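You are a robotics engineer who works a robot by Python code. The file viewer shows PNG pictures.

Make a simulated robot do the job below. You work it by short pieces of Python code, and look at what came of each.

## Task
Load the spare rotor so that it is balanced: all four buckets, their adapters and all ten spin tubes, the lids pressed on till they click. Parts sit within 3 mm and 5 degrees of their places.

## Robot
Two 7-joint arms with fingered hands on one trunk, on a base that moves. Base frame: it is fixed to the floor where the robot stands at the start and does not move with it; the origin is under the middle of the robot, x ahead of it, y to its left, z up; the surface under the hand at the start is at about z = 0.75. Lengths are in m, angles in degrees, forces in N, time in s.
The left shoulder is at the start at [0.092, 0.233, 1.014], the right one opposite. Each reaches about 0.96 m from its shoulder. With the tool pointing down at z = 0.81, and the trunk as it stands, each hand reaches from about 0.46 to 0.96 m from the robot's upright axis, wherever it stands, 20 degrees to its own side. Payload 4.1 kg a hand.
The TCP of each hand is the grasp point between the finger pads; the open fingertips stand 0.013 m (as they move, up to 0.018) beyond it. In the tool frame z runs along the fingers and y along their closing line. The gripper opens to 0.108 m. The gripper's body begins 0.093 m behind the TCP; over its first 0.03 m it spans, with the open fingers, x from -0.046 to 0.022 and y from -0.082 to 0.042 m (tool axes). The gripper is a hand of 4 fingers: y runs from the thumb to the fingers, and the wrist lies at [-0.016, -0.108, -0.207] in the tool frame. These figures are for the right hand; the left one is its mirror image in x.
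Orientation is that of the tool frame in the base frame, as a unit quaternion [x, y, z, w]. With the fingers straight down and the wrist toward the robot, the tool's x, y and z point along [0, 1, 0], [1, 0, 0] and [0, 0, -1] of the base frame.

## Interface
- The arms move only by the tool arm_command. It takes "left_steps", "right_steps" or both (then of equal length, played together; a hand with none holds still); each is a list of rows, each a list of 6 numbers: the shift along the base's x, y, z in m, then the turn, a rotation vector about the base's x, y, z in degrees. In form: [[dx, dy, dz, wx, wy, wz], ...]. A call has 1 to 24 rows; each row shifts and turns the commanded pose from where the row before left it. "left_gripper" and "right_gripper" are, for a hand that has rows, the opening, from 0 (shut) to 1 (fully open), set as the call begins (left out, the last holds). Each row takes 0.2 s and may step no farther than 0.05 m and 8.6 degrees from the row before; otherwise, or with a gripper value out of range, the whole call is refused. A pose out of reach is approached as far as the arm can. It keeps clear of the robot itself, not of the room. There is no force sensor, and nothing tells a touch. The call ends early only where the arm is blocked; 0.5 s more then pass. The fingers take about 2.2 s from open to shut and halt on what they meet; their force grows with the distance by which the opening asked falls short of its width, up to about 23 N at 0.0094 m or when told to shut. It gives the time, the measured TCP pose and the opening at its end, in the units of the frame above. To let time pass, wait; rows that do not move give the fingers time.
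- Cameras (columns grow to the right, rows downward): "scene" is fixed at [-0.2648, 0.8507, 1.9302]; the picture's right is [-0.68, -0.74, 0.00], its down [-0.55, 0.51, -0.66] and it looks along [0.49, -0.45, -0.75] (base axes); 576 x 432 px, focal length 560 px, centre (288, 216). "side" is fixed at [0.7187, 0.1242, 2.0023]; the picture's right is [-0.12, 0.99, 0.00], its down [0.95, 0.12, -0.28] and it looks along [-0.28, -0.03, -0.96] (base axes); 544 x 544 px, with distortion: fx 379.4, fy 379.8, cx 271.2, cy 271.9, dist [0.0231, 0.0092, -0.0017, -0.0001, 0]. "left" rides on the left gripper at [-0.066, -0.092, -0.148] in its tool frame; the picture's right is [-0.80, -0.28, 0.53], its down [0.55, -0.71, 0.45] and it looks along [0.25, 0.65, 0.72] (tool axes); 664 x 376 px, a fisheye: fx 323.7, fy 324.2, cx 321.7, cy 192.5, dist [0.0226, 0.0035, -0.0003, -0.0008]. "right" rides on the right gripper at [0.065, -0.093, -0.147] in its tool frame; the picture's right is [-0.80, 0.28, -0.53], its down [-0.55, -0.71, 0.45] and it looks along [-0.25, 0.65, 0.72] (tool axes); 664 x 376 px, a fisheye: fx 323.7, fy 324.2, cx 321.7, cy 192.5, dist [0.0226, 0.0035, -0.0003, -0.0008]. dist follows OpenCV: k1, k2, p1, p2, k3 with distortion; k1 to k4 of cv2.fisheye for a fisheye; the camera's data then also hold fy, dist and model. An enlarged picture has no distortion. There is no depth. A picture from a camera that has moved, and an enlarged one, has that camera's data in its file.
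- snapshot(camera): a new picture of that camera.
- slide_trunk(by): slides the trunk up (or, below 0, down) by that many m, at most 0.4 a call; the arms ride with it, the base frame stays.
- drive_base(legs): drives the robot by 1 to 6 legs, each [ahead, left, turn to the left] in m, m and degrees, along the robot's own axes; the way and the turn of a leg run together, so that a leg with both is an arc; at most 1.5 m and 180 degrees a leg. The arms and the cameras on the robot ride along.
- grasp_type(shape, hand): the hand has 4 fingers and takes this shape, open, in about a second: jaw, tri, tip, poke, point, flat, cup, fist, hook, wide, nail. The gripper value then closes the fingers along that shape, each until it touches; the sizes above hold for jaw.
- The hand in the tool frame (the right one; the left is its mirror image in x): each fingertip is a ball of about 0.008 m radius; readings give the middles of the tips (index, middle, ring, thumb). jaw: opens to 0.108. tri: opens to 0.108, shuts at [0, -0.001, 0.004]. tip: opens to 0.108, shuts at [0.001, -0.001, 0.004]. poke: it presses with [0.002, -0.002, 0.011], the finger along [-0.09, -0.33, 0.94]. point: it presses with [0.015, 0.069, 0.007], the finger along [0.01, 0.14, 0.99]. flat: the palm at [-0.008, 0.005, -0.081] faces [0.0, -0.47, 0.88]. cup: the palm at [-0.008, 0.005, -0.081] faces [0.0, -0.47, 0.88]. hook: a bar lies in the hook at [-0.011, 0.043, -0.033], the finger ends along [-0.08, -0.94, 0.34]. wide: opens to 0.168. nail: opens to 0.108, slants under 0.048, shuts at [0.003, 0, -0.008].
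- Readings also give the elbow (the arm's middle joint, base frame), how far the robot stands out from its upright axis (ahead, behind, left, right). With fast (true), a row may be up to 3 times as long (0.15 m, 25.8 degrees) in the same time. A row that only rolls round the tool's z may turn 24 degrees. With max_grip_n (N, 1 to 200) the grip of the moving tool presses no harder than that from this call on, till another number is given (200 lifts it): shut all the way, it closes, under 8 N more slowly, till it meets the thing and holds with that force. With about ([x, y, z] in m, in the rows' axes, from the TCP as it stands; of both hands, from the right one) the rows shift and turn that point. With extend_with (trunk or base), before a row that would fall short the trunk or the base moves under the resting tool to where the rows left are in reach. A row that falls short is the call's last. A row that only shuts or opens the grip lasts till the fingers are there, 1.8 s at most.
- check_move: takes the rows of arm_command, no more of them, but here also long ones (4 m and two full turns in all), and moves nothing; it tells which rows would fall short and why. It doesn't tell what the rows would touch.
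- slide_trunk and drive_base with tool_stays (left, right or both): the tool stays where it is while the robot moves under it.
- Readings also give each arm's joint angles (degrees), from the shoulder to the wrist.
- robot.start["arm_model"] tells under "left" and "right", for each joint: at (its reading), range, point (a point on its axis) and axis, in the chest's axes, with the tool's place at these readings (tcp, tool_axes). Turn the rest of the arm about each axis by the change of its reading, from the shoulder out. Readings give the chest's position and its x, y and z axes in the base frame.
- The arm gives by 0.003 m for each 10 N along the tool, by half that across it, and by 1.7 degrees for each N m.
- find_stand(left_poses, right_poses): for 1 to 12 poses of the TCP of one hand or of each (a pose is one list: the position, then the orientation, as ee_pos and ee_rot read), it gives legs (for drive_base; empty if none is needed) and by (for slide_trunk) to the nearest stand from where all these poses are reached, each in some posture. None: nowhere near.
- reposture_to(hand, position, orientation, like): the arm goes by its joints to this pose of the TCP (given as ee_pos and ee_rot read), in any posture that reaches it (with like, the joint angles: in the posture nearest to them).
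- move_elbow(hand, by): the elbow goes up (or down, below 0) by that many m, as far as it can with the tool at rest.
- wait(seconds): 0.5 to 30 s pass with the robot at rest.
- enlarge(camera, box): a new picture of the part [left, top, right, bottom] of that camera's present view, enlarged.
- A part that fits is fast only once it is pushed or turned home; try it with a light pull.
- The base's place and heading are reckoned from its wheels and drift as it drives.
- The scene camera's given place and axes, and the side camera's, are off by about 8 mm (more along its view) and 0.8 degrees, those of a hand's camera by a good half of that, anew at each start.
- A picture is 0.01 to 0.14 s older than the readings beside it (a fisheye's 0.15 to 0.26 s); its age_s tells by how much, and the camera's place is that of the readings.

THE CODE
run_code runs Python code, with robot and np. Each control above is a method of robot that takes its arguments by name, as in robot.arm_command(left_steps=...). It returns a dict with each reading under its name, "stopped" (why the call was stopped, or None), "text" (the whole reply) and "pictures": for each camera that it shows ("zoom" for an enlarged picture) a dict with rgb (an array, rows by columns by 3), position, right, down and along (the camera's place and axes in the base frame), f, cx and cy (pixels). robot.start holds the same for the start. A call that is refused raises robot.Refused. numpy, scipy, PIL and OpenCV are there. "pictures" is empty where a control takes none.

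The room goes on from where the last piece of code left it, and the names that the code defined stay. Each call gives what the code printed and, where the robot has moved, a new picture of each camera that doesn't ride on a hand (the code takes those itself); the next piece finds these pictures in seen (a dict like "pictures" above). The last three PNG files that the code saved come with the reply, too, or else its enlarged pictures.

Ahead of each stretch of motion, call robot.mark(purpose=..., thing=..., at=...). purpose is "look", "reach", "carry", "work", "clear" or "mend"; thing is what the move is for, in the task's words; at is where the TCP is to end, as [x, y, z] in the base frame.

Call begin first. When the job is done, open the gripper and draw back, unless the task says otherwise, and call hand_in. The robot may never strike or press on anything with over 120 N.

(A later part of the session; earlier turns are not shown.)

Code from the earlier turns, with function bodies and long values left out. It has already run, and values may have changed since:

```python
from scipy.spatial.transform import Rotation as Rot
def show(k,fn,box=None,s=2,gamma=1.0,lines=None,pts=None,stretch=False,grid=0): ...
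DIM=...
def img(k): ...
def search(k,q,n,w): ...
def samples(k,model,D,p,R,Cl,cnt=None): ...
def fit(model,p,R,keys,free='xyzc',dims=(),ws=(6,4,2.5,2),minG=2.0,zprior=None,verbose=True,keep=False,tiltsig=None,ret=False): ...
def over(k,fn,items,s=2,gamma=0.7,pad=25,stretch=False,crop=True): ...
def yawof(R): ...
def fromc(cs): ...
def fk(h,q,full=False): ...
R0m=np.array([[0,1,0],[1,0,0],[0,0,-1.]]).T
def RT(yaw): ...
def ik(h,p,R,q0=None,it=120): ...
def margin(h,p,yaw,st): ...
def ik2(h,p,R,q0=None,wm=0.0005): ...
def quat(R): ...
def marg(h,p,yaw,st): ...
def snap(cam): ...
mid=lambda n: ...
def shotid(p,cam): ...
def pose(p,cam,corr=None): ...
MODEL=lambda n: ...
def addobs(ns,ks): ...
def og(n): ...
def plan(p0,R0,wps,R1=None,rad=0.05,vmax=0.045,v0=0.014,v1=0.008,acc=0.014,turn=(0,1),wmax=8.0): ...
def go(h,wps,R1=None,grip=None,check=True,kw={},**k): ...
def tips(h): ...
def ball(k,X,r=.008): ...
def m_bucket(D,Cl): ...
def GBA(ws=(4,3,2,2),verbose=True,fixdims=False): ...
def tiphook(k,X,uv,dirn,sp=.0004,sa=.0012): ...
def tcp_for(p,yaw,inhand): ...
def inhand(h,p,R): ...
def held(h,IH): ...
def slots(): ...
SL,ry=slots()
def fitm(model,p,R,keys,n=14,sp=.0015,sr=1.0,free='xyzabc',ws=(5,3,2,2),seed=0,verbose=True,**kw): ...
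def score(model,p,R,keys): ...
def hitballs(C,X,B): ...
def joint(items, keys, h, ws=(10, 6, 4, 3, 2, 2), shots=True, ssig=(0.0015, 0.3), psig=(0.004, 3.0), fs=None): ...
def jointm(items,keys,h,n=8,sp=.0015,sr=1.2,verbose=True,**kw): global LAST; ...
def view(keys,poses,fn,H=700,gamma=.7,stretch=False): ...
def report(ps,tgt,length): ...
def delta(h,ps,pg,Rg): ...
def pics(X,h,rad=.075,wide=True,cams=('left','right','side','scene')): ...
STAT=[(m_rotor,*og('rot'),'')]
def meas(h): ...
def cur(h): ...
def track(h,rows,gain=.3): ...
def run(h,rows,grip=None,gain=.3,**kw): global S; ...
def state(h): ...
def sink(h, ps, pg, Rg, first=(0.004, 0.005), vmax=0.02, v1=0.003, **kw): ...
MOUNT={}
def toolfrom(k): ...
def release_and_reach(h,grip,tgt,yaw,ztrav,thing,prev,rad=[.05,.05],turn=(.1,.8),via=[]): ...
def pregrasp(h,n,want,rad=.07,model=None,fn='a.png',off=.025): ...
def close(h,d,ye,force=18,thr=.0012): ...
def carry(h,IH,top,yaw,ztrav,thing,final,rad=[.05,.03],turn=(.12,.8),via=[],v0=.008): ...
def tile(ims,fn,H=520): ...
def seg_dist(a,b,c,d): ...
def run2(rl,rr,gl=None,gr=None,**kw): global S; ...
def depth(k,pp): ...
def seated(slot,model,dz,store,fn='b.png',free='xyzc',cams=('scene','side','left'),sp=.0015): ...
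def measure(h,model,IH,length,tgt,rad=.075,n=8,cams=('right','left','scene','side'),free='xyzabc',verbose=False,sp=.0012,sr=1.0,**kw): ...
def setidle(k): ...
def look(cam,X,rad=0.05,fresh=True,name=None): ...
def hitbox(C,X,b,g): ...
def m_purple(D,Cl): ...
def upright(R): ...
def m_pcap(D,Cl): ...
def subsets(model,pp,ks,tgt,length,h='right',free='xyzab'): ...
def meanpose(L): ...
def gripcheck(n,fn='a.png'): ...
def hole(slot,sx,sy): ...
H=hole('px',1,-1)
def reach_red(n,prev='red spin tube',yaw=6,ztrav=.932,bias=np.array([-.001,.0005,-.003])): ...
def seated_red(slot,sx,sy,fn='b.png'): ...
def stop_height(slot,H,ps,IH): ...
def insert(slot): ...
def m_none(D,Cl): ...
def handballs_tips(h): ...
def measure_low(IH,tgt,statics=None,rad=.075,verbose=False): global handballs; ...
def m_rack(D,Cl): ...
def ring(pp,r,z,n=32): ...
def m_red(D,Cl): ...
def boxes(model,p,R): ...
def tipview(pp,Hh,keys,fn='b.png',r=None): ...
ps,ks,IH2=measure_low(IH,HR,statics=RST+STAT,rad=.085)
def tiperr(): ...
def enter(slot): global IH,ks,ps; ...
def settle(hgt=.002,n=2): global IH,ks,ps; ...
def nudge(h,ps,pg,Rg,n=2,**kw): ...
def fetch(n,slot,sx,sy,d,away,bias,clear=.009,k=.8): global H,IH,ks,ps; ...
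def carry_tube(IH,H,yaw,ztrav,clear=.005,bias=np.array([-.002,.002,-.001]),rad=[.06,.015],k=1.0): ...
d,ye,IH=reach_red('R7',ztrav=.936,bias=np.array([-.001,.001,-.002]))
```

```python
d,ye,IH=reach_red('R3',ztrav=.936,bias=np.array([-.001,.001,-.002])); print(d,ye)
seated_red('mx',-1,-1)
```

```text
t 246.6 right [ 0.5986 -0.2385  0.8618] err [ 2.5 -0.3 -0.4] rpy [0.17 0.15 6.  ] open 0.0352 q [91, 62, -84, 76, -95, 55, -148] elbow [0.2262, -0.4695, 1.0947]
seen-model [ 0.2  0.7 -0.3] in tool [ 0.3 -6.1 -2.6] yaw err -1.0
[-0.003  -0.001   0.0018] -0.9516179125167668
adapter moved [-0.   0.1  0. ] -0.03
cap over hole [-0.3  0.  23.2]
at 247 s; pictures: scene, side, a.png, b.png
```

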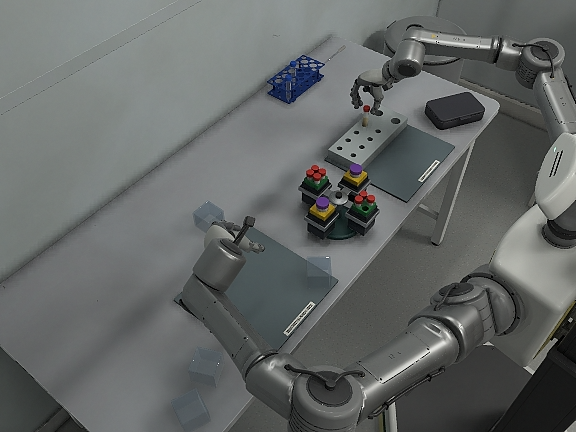

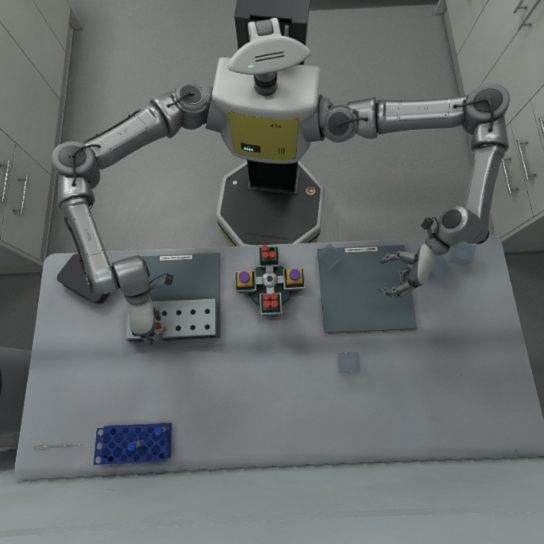

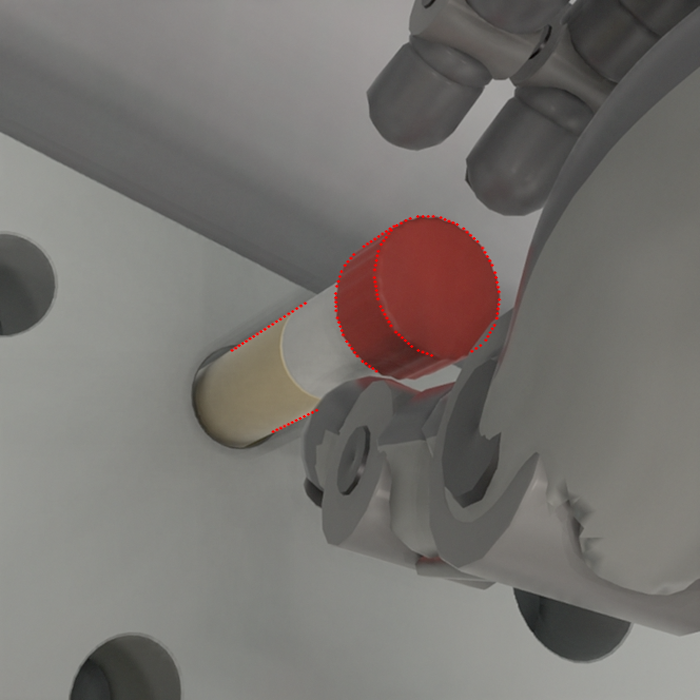

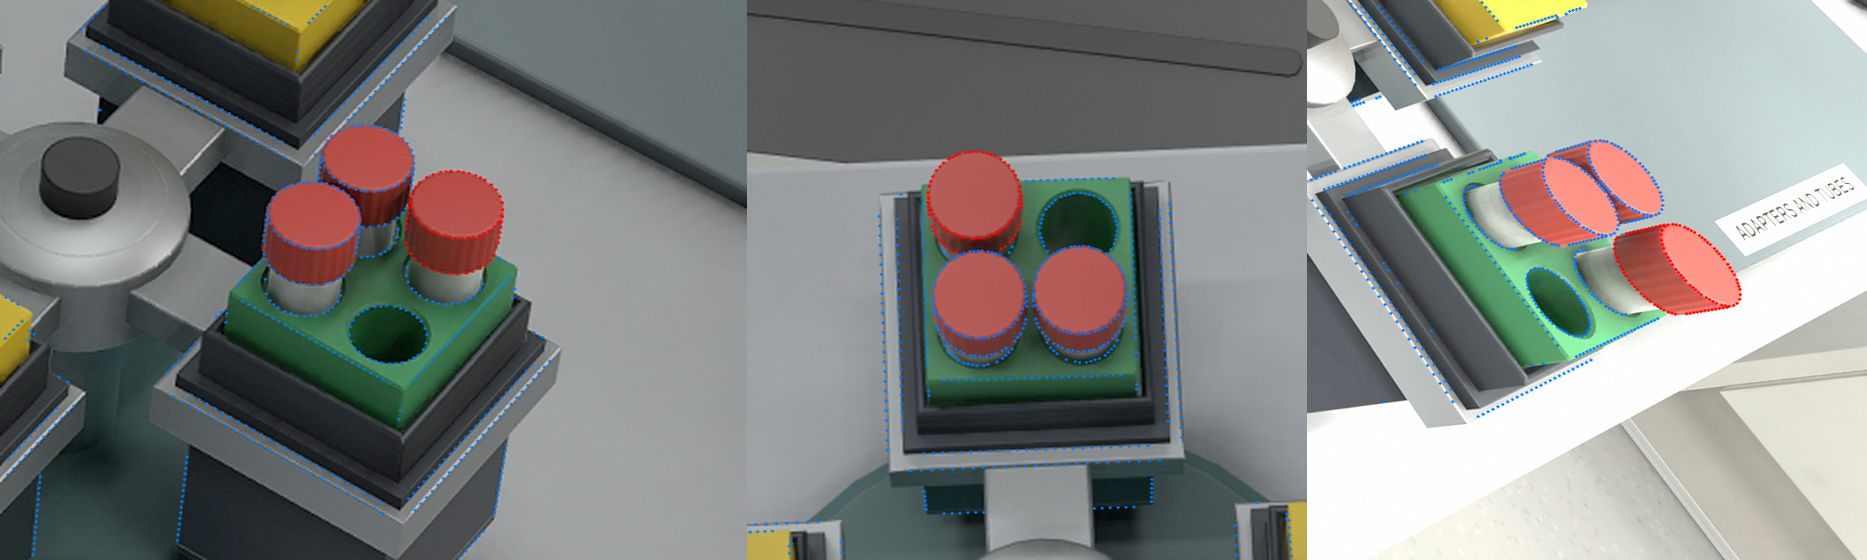

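```python
fetch('R3','mx',-1,1,d,[-.0012,.0012],[-.0027,.0012,-.001],clear=.008,k=.7)
print(tiperr()); view(ks[:3],ps,'a.png'); tipview(ps[0],H,ks[:3])
```

```text
t 247.9 right [ 0.5958 -0.2376  0.8631] err [ 0.7  1.  -0.1] rpy [0.17 0.15 6.  ] open 0.0127 q [91, 62, -83, 77, -95, 55, -148] elbow [0.2224, -0.4673, 1.0988]
in hand [ 0.8 -4.2 -0.6] [0.4 0.8 0. ]
[[0.0103, 0.0091, 0.0052], [-0.0088, 0.0127, 0.0041], [-0.0013, -0.0205, 0.0025]]
22 rows
t 252.8 right [0.3125 0.0727 0.977 ] err [-1.6 -1.  -0.5] rpy [-0.03 -0.32  9.49] open 0.0124 q [121, 40, -79, 108, -94, 80, -92] elbow [0.2377, -0.2874, 1.2417]
top-target [ -2.8   0.3 112. ] bottom-target [-1.6  0.9  7.6] rpy [ 0.28 -0.67  3.48]
  in hand [ 0.8 -3.8 -1. ] true-cmd [ 2.1 -1.5  0.6]
[-0.0016  0.0009  0.0076]
at 253 s; pictures: scene, side, a.png, b.png
```

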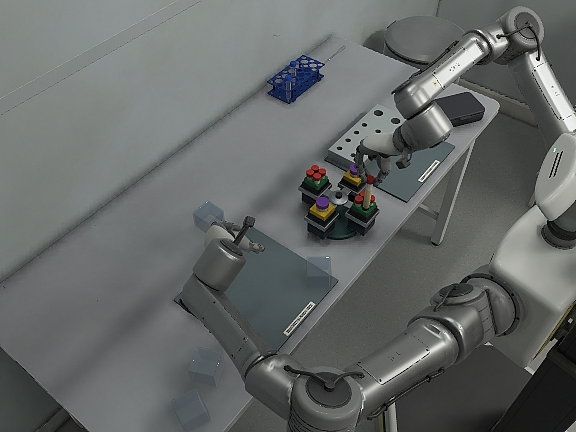

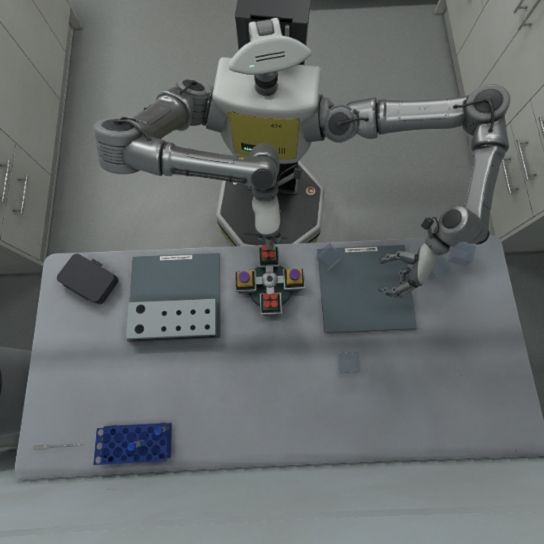

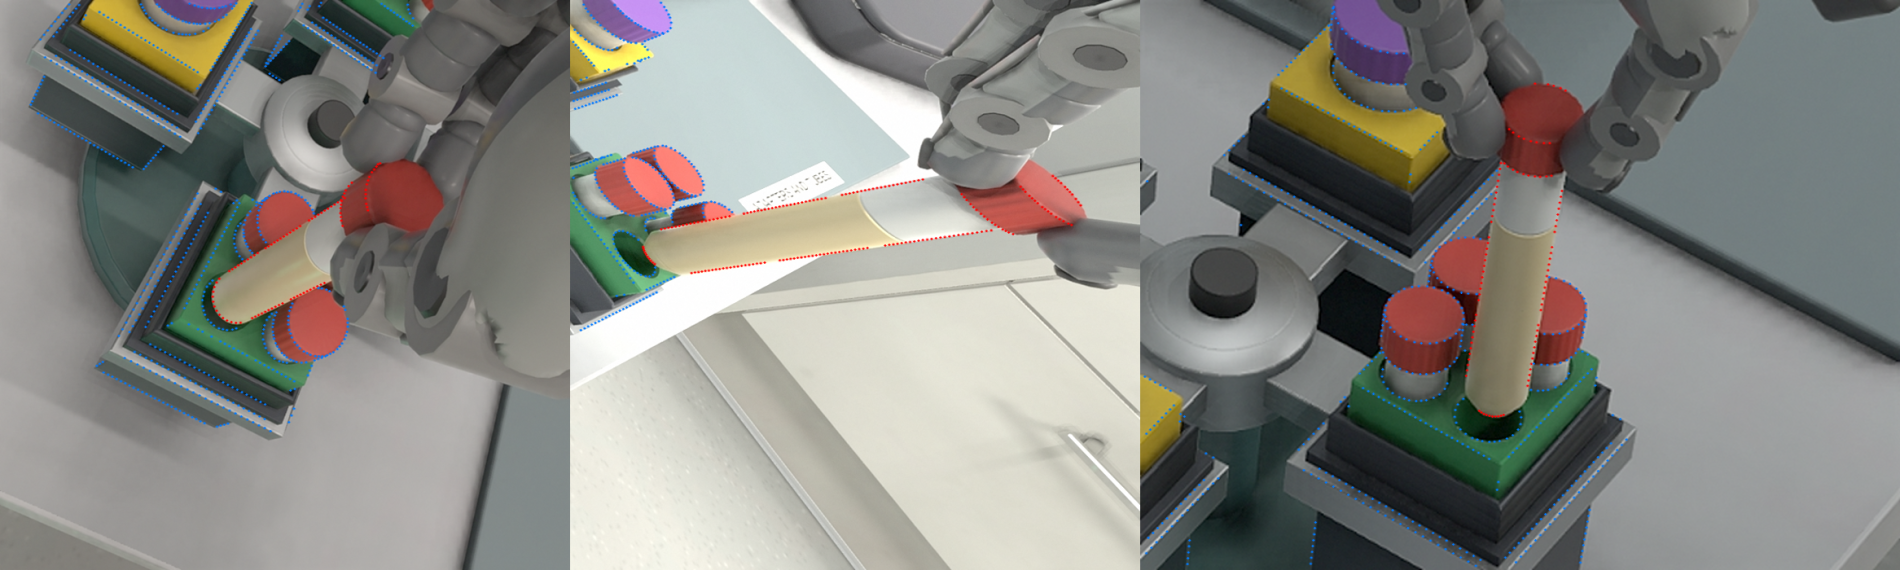

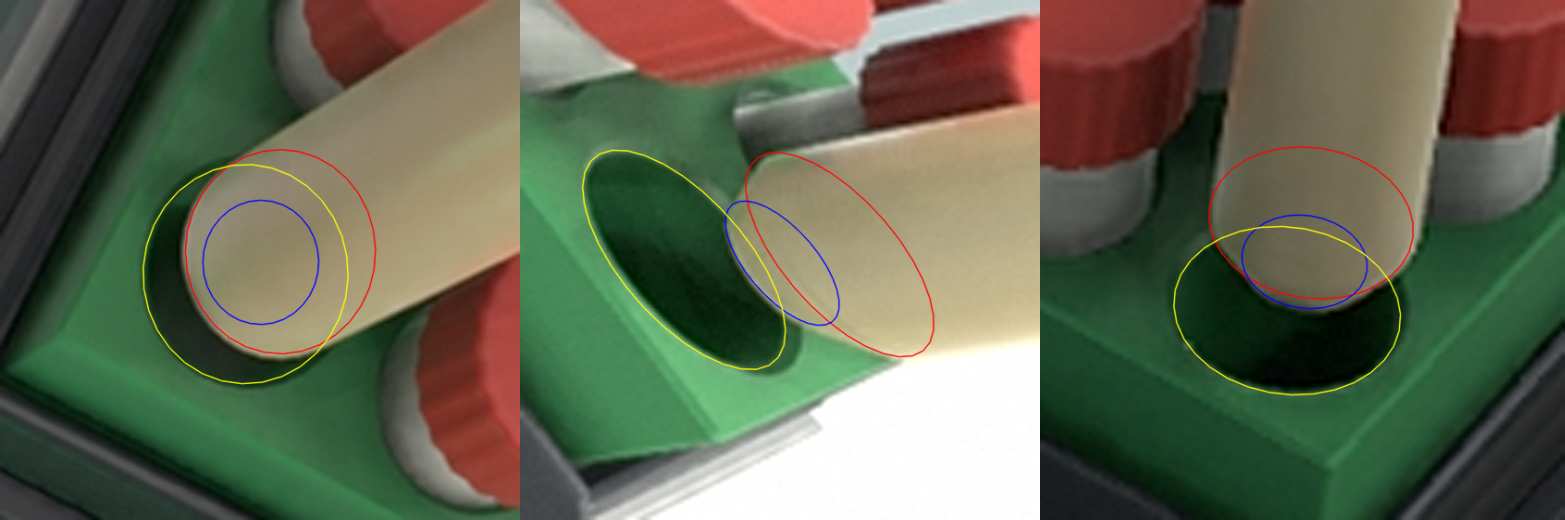

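```python
settle(.001); print(tiperr())
```

```text
asked [ 2.8 -0.3 -6.7] [-0.32  0.66  0.  ]
t 254.1 right [0.3153 0.0732 0.9702] err [-1.1  0.1 -0.5] rpy [-0.56  0.13  9.49] open 0.0123 q [120, 40, -80, 108, -94, 80, -93] elbow [0.2417, -0.2883, 1.2393]
[[0.0083, 0.0096, 0.004], [-0.0085, 0.0115, 0.0039], [-0.0267, -0.0053, -0.0711], [0.0002, -0.0168, 0.0028]]
top-target [  0.4  -0.2 105.4] bottom-target [ 0.8 -0.2  1. ] rpy [-0.04 -0.22  3.44]
  in hand [ 0.7 -3.8 -0.9] true-cmd [ 2.8 -1.7  0.8]
[ 0.0008 -0.0002  0.001 ]
at 254 s; pictures: scene, side, a.png, b.png
```

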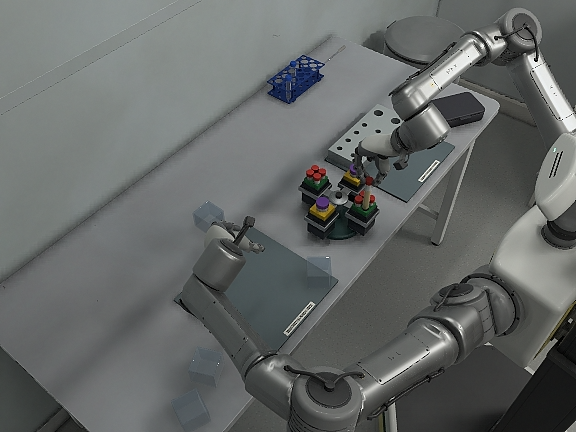

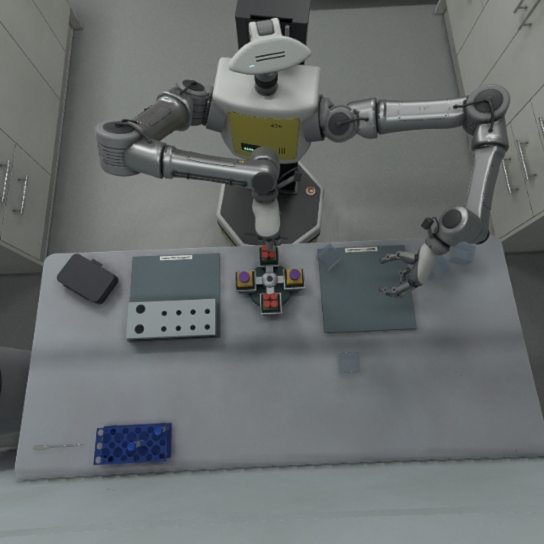

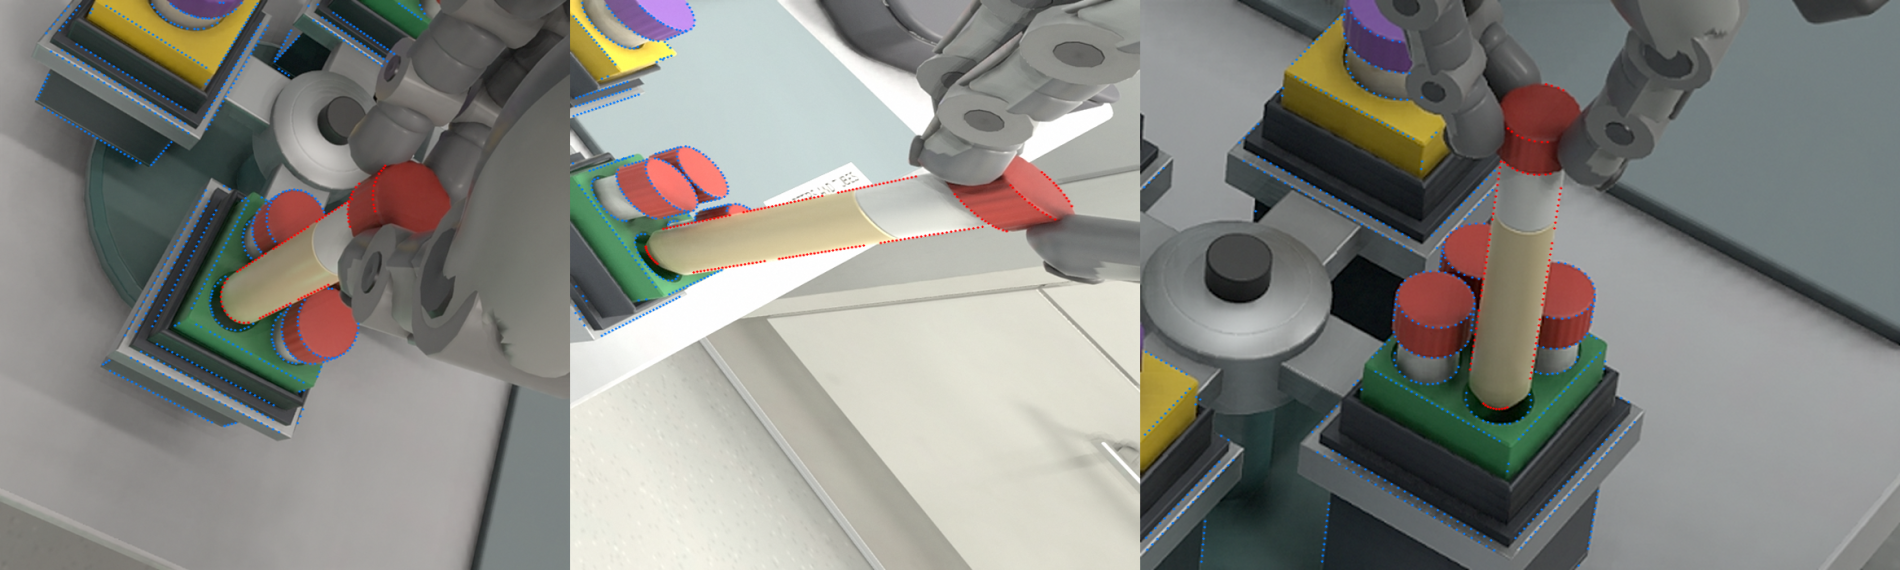

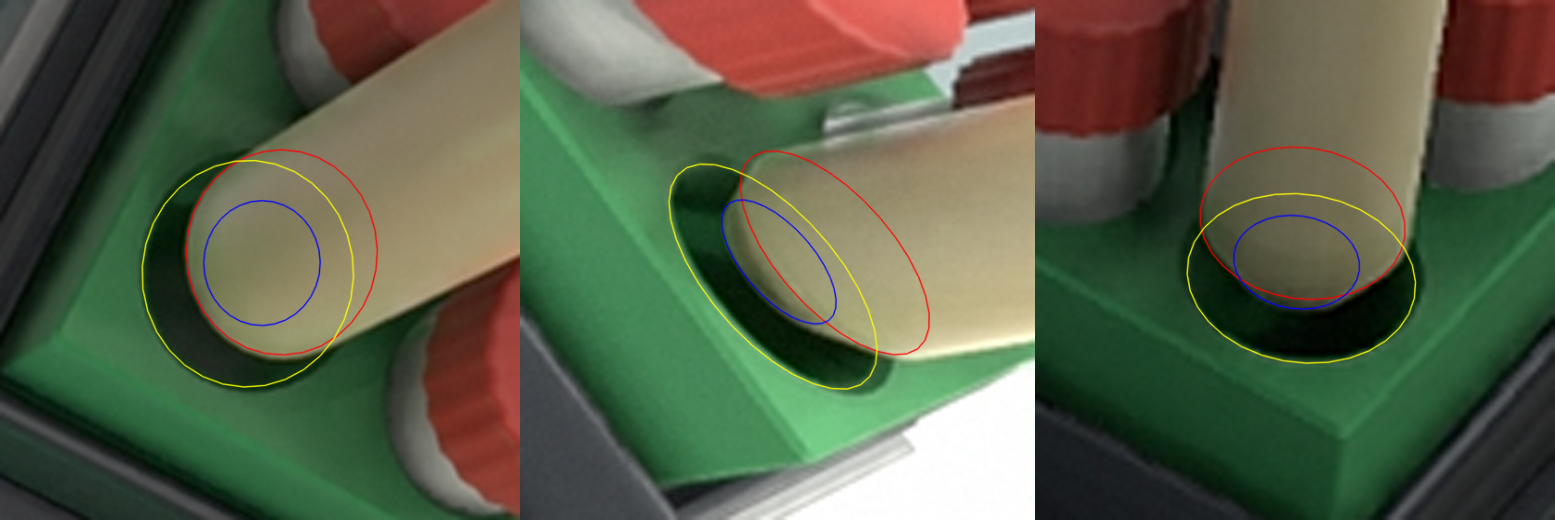

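```python
ps[0]=(ps[0][0]+np.array([-.0003,-.0003,0]),ps[0][1])
enter('mx')
print(DIM)
```

```text
top-target [ 0.4  0.5 97.8] bottom-target [ 0.3 -0.9 -6.6] rpy [-0.78  0.11  3.41]
  in hand [ 0.9 -3.7 -1. ] true-cmd [ 2.9 -1.6  1. ]
stop at 0.037800000000000014
t 256.9 right [0.3159 0.0729 0.9018] err [ 0.3 -0.2 -0.8] rpy [-0.12  0.5   9.49] open 0.0119 q [116, 37, -83, 112, -101, 78, -86] elbow [0.2637, -0.2748, 1.2064]
{'bw': 0.052452889323434025, 'bh': 0.07670677102114914, 'fw': 0.05920239003590967, 'fz': 0.0606353340096902, 'ft': 0.003, 'aw': 0.045744557535502564, 'ah': 0.08344188804700053, 'hp': 0.022410381883348804, 'hr': 0.008706532490007584, 'yr': 0.015180415550408855, 'lw': 0.059148984070347, 'lh': 0.05416854580302384, 'Fo': 0.06564903480066478, 'Fi': 0.0555, 'Fr': 0.07655303550944986, 'cr': 0.010117075219685641, 'ch': 0.011511019059740727, 'tr': 0.0078, 'tl': 0.1044, 'pr': 0.016696381544580075, 'ph': 0.011530865946241203, 'ptr': 0.0144, 'pl': np.float64(0.1025670025396408), 'rx': 0.0498, 'ry': 0.0457, 'rr': np.float64(0.008849324448844122), 'r0': np.float64(0.0402944090082481), 'r1': np.float64(0.07539540626090588), 'r2': np.float64(0.024918190514730203), 'r3': 0.235, 'rb': 0.0048, 'hb': 0.0045}
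at 257 s; pictures: scene, side, b.png, a.png
```

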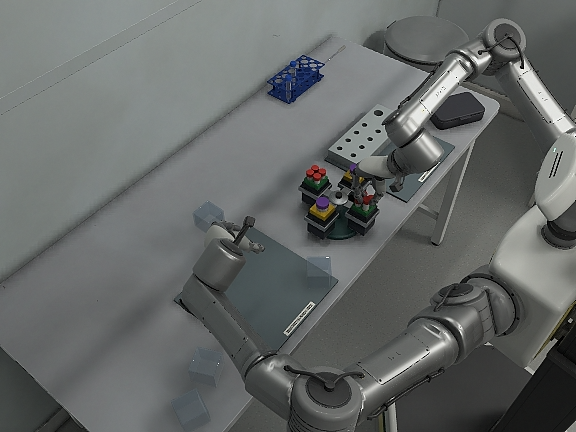

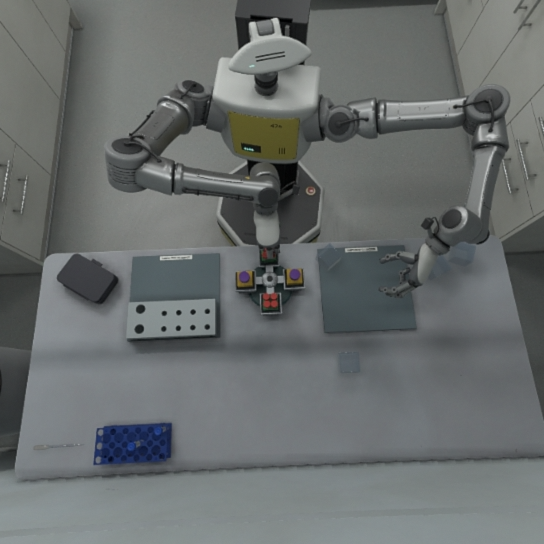

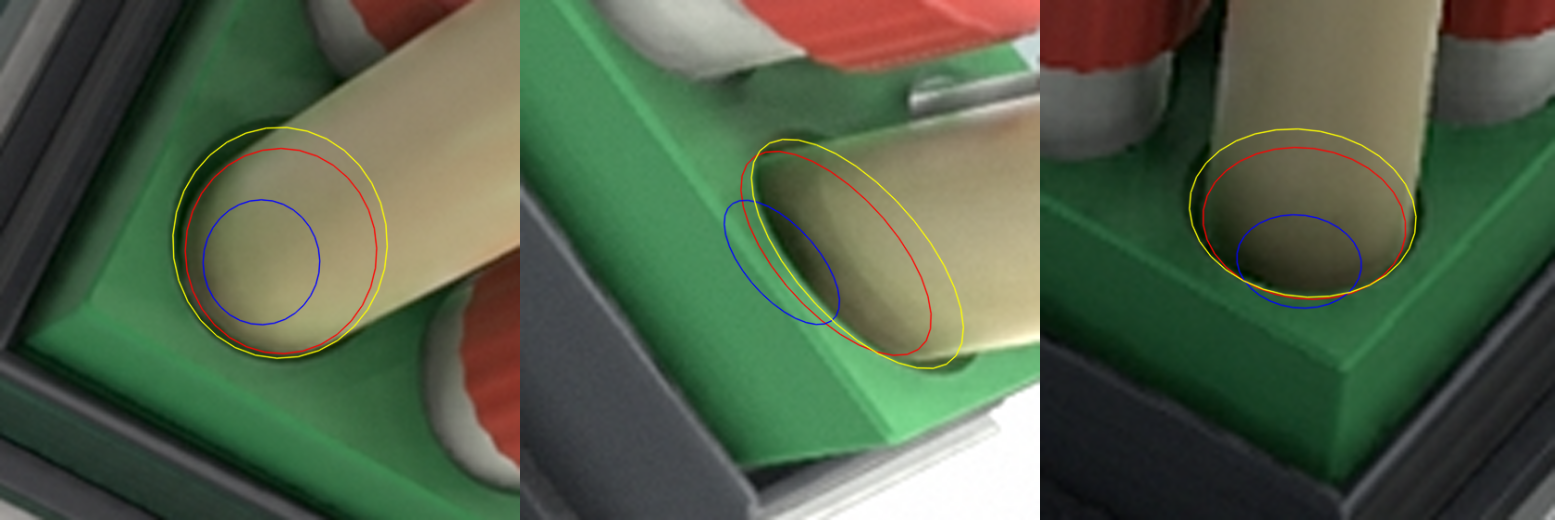

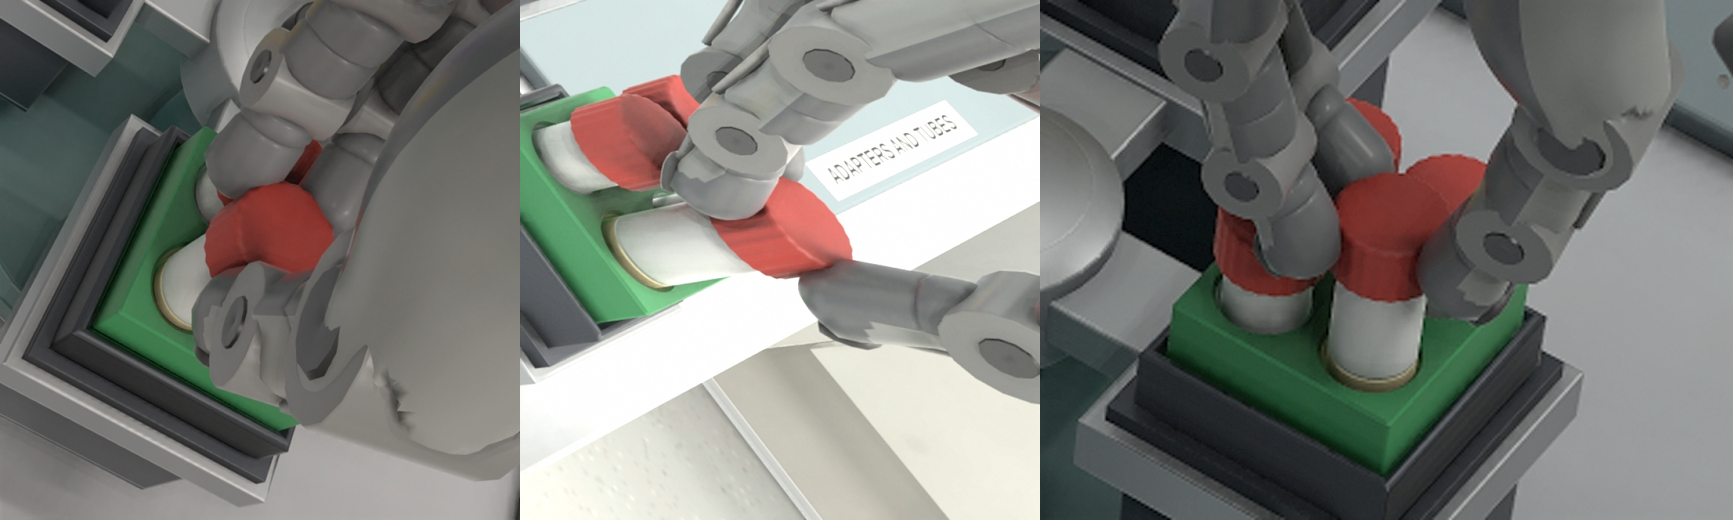

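```python
kk=[look(c,og(n)[0]-[0,0,.027],.06) for n in('L1','L2','L3','L4') for c in('scene','side')]
tile([show(k,None,s=.6,stretch=True) for k in kk[0::2] if k],'a.png')
tile([show(k,None,s=.6,stretch=True) for k in kk[1::2] if k],'b.png')
print(cur('left')); print(Rot.from_matrix(cur('left')[1]@R0m.T).as_euler('xyz',degrees=True))
```

```text
(array([0.3806, 0.4003, 0.9548]), array([[-0.2071,  0.9783,  0.0003],
       [ 0.6912,  0.1465, -0.7076],
       [-0.6923, -0.1463, -0.7066]]))
[-44.4158   8.4151   8.5186]
at 257 s; pictures: a.png, b.png
```

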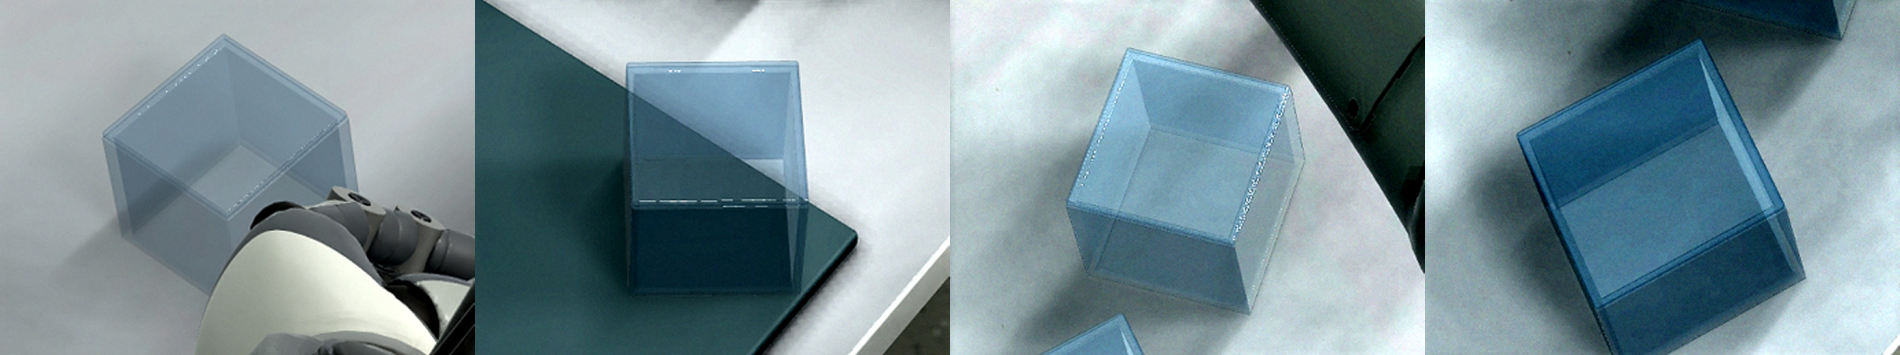

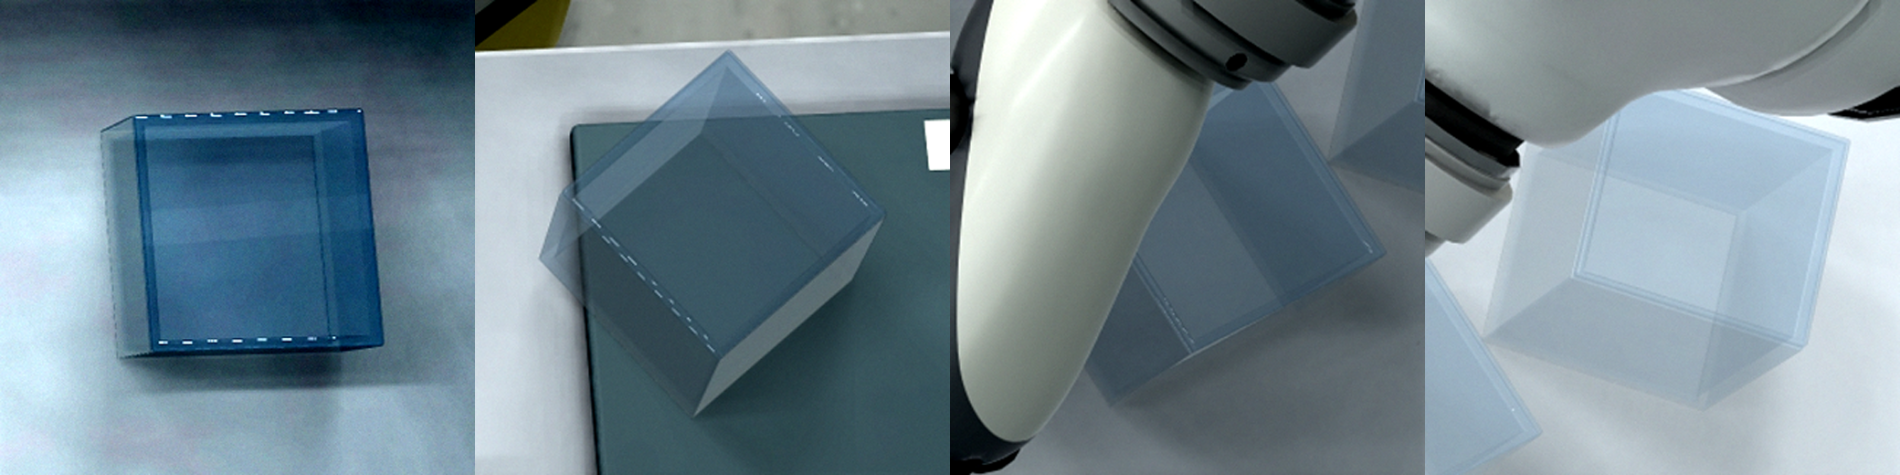

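```python
def fishpix(h,t,Rt,X):
    C=t+Rt@MOUNT[h][0]; Rc=Rt@MOUNT[h][1]; v=(np.atleast_2d(X)-C)@Rc
    r=np.hypot(v[:,0],v[:,1]); th=np.arctan2(r,v[:,2]); thd=th*(1+.0226*th**2+.0035*th**4)
    return np.c_[321.7+323.7*thd*v[:,0]/r,192.5+324.2*thd*v[:,1]/r].round(),C
Rx=lambda a:Rot.from_euler('x',a,degrees=True).as_matrix()
X=np.array([SL[s]*[1,1,0]+[0,0,z] for s in('px','mx','py','my') for z in(.84,.93)])
p0,R0=cur('right')
for pos,roll,yw in[((.40,-.23,.955),45,-5),((.42,-.23,.955),45,5),((.42,-.22,.945),40,10),((.42,-.24,.94),50,0)]:
    R1=Rx(roll)@RT(yw); q,C=fishpix('right',np.array(pos),R1,X); print(pos,roll,yw,C,q.tolist())
    rows=plan(p0,R0,[np.r_[p0[:2],.955],np.array(pos)],R1,rad=.035,turn=(.25,1))
    print(len(rows),robot.check_move(right_steps=rows)['text'][:600])
```

```text
(0.4, -0.23, 0.955) 45 -5 [ 0.3135 -0.2821  1.1101] [[135.0, 223.0], [96.0, 179.0], [94.0, 324.0], [39.0, 288.0], [81.0, 268.0], [36.0, 230.0], [158.0, 271.0], [110.0, 226.0]]
11 every row is in reach
right fingertips at the last pose, as now bent (base frame): [[0.41, -0.221, 0.957], [0.41, -0.234, 0.945], [0.392, -0.299, 0.986], [0.382, -0.227, 0.954]]
(0.42, -0.23, 0.955) 45 5 [ 0.3222 -0.2935  1.0987] [[143.0, 225.0], [111.0, 176.0], [86.0, 316.0], [35.0, 270.0], [84.0, 260.0], [46.0, 215.0], [156.0, 276.0], [114.0, 222.0]]
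11 every row is in reach
right fingertips at the last pose, as now bent (base frame): [[0.428, -0.22, 0.958], [0.432, -0.233, 0.947], [0.416, -0.3, 0.986], [0.402, -0.229, 0.952]]
(0.42, -0.22, 0.945) 40 10 [ 0.3176 -0.2775  1.0881] [[141.0, 201.0], [115.0, 146.0], [70.0, 288.0], [24.0, 232.0], [75.0, 230.0], [42.0, 178.0], [149.0, 255.0], [113.0, 193.0]]
10 every row is in reach
right fingertips at the last pose, as now bent (base frame): [[0.427, -0.209, 0.948], [0.432, -0.223, 0.938], [0.419, -0.287, 0.982], [0.402, -0.22, 0.941]]
(0.42, -0.24, 0.94) 50 0 [ 0.3275 -0.3105  1.084 ] [[140.0, 235.0], [102.0, 190.0], [92.0, 331.0], [36.0, 291.0], [87.0, 277.0], [43.0, 237.0], [155.0, 283.0], [105.0, 234.0]]
11 every row is in reach
right fingertips at the last pose, as now bent (base frame): [[0.429, -0.23, 0.944], [0.431, -0.243, 0.93], [0.414, -0.312, 0.965], [0.402, -0.238, 0.938]]
at 257 s; pictures: scene, side
```

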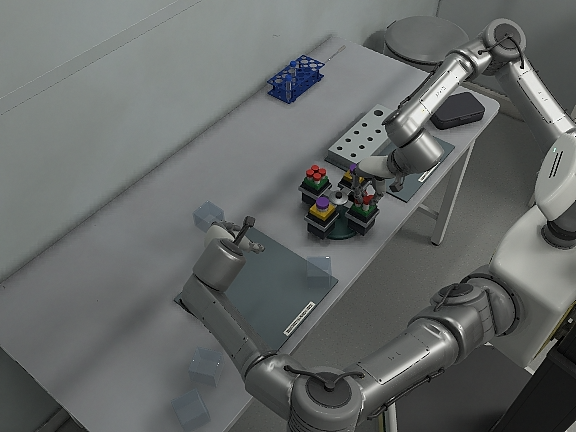

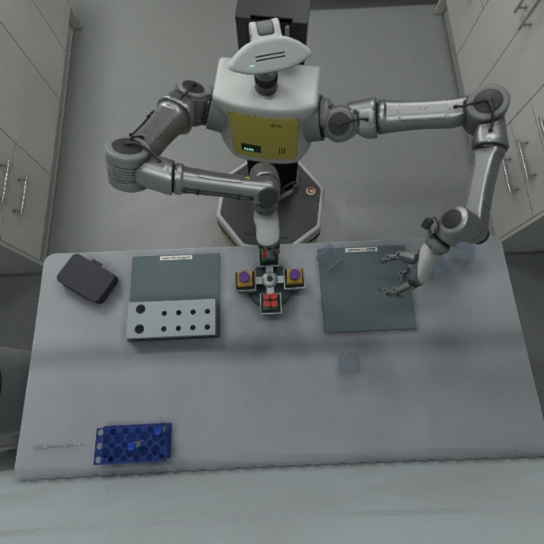

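```python
pos=np.array([.42,-.22,.945]); R1=Rx(45)@RT(14); p0,R0=cur('right')
rows=plan(p0,R0,[np.r_[p0[:2],.955],pos],R1,rad=.03,turn=(.25,1),v0=.012,v1=.004)+[[0,0,0,0,0,0]]*0
c=robot.check_move(right_steps=rows)['text']; print(c[:200]); assert 'every row' in c
robot.mark(purpose='clear',thing='red spin tube',at=[*map(float,pos)])
run('right',[[0]*6],.33)
run('right',rows); state('right')
seated_red('mx',-1,1)
k=look('right',og('rot')[0]+[0,0,.01],.13); print(k)
if k: show(k,'a.png',s=1.2,gamma=.8)
```

```text
every row is in reach
right fingertips at the last pose, as now bent (base frame): [[0.427, -0.209, 0.95], [0.433, -0.221, 0.938], [0.421, -0.29, 0.976], [0.403, -0.221, 0.94]]
t 261.7 right [ 0.4182 -0.2187  0.9437] err [-1.9  1.4 -1.2] rpy [ 44.47 -10.     9.63] open 0.0349 q [61, 92, -62, 111, -48, 24, -169] elbow [0.0485, -0.5982, 1.0623]
adapter moved [-0.2  0.2  0. ] 0.27
cap over hole [ 0.  -0.5 23.3]
r_433
at 262 s; pictures: scene, side, b.png, a.png
```

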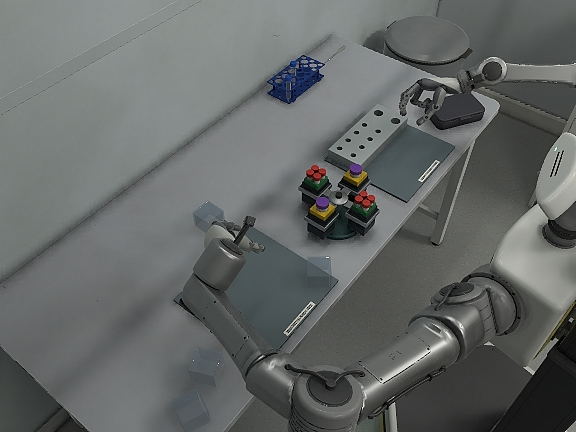

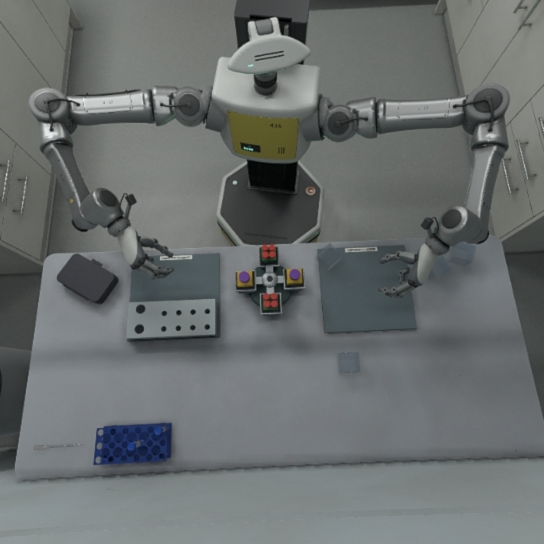

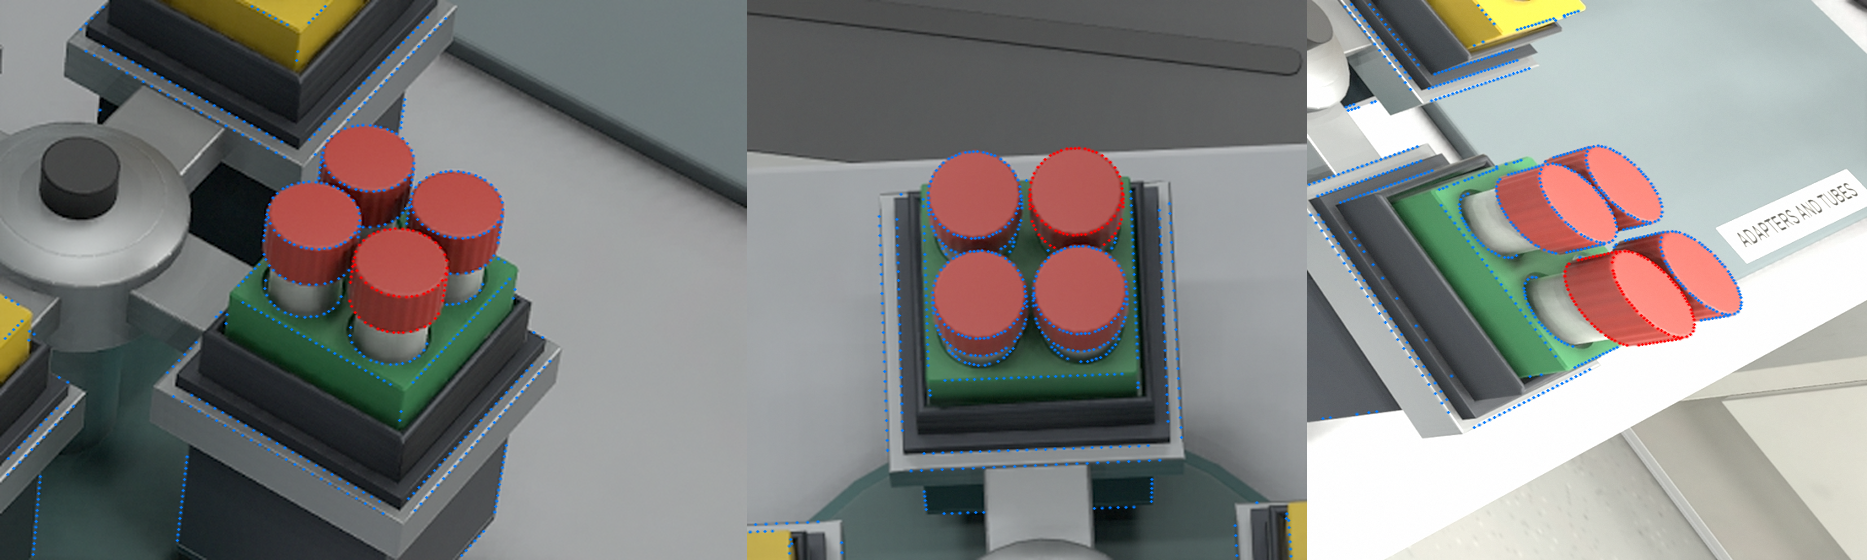

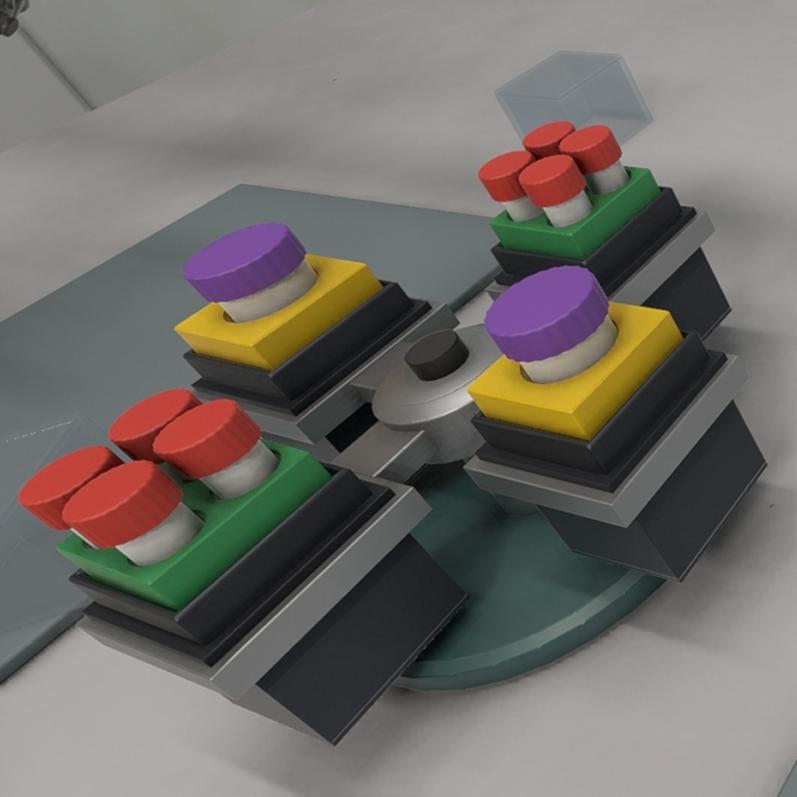

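```python
def m_none(D,Cl): return [(np.array([9,9,9.]),np.array([9,9,9.01]))]
print([ (s[0].__name__) for s in STAT])
k1=look('right',og('rot')[0]+[0,0,.01],.13)
ps=jointm(STAT,[k1],'right',n=3,verbose=True); setidle(k1); view([k1],ps,'a.png',800)
c=og('rot')[0]
circ=lambda r,z:np.array([[c[0]+r*np.cos(a),c[1]+r*np.sin(a),z] for a in np.linspace(0,2*np.pi,100)])
kk=[look(cn,c-[0,0,.03],.13) for cn in('scene','side','right')]
tile([show(k,None,s=1,gamma=.7,lines=[(circ(.075,.7546),(255,0,0)),(circ(.085,.7546),(255,255,0))]) for k in kk],'b.png',620)
```

```text
['m_rotor', 'm_bucket', 'm_bucket', 'm_bucket', 'm_bucket', 'm_yellow', 'm_yellow', 'm_green', 'm_green', 'm_pcap', 'm_pcap', 'm_cap', 'm_cap', 'm_cap', 'm_cap', 'm_cap', 'm_cap', 'm_cap', 'm_cap']
  score 0.689 [0.4038 0.0751 0.8374] [0.   0.   9.74]
  score 0.689 [0.4038 0.0751 0.8374] [0.   0.   9.74]
  score 0.689 [0.4038 0.0751 0.8374] [0.   0.   9.74]
   [('r_434', 0, 0.66, 175), ('r_434', 1, 0.67, 61), ('r_434', 2, 0.64, 165), ('r_434', 3, 0.58, 80), ('r_434', 4, 0.57, 170), ('r_434', 5, 0.66, 75), ('r_434', 6, 0.69, 85), ('r_434', 7, 0.7, 69), ('r_434', 8, 0.5, 92), ('r_434', 9, 0.83, 70), ('r_434', 10, 0.83, 77), ('r_434', 11, 0.71, 36), ('r_434', 12, 0.78, 24), ('r_434', 13, 0.8, 44), ('r_434', 14, 0.8, 36), ('r_434', 15, 0.81, 64), ('r_434', 16, 0.83, 42), ('r_434', 17, 0.79, 70), ('r_434', 18, 0.84, 49)]
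   shots {'right': ([0.2, 0.2, -1.7], [-0.07, 0.14, -0.09])} sd [0.0003 0.0001 0.0002 0.0005 0.0004 0.0005]
at 262 s; pictures: a.png, b.png
```

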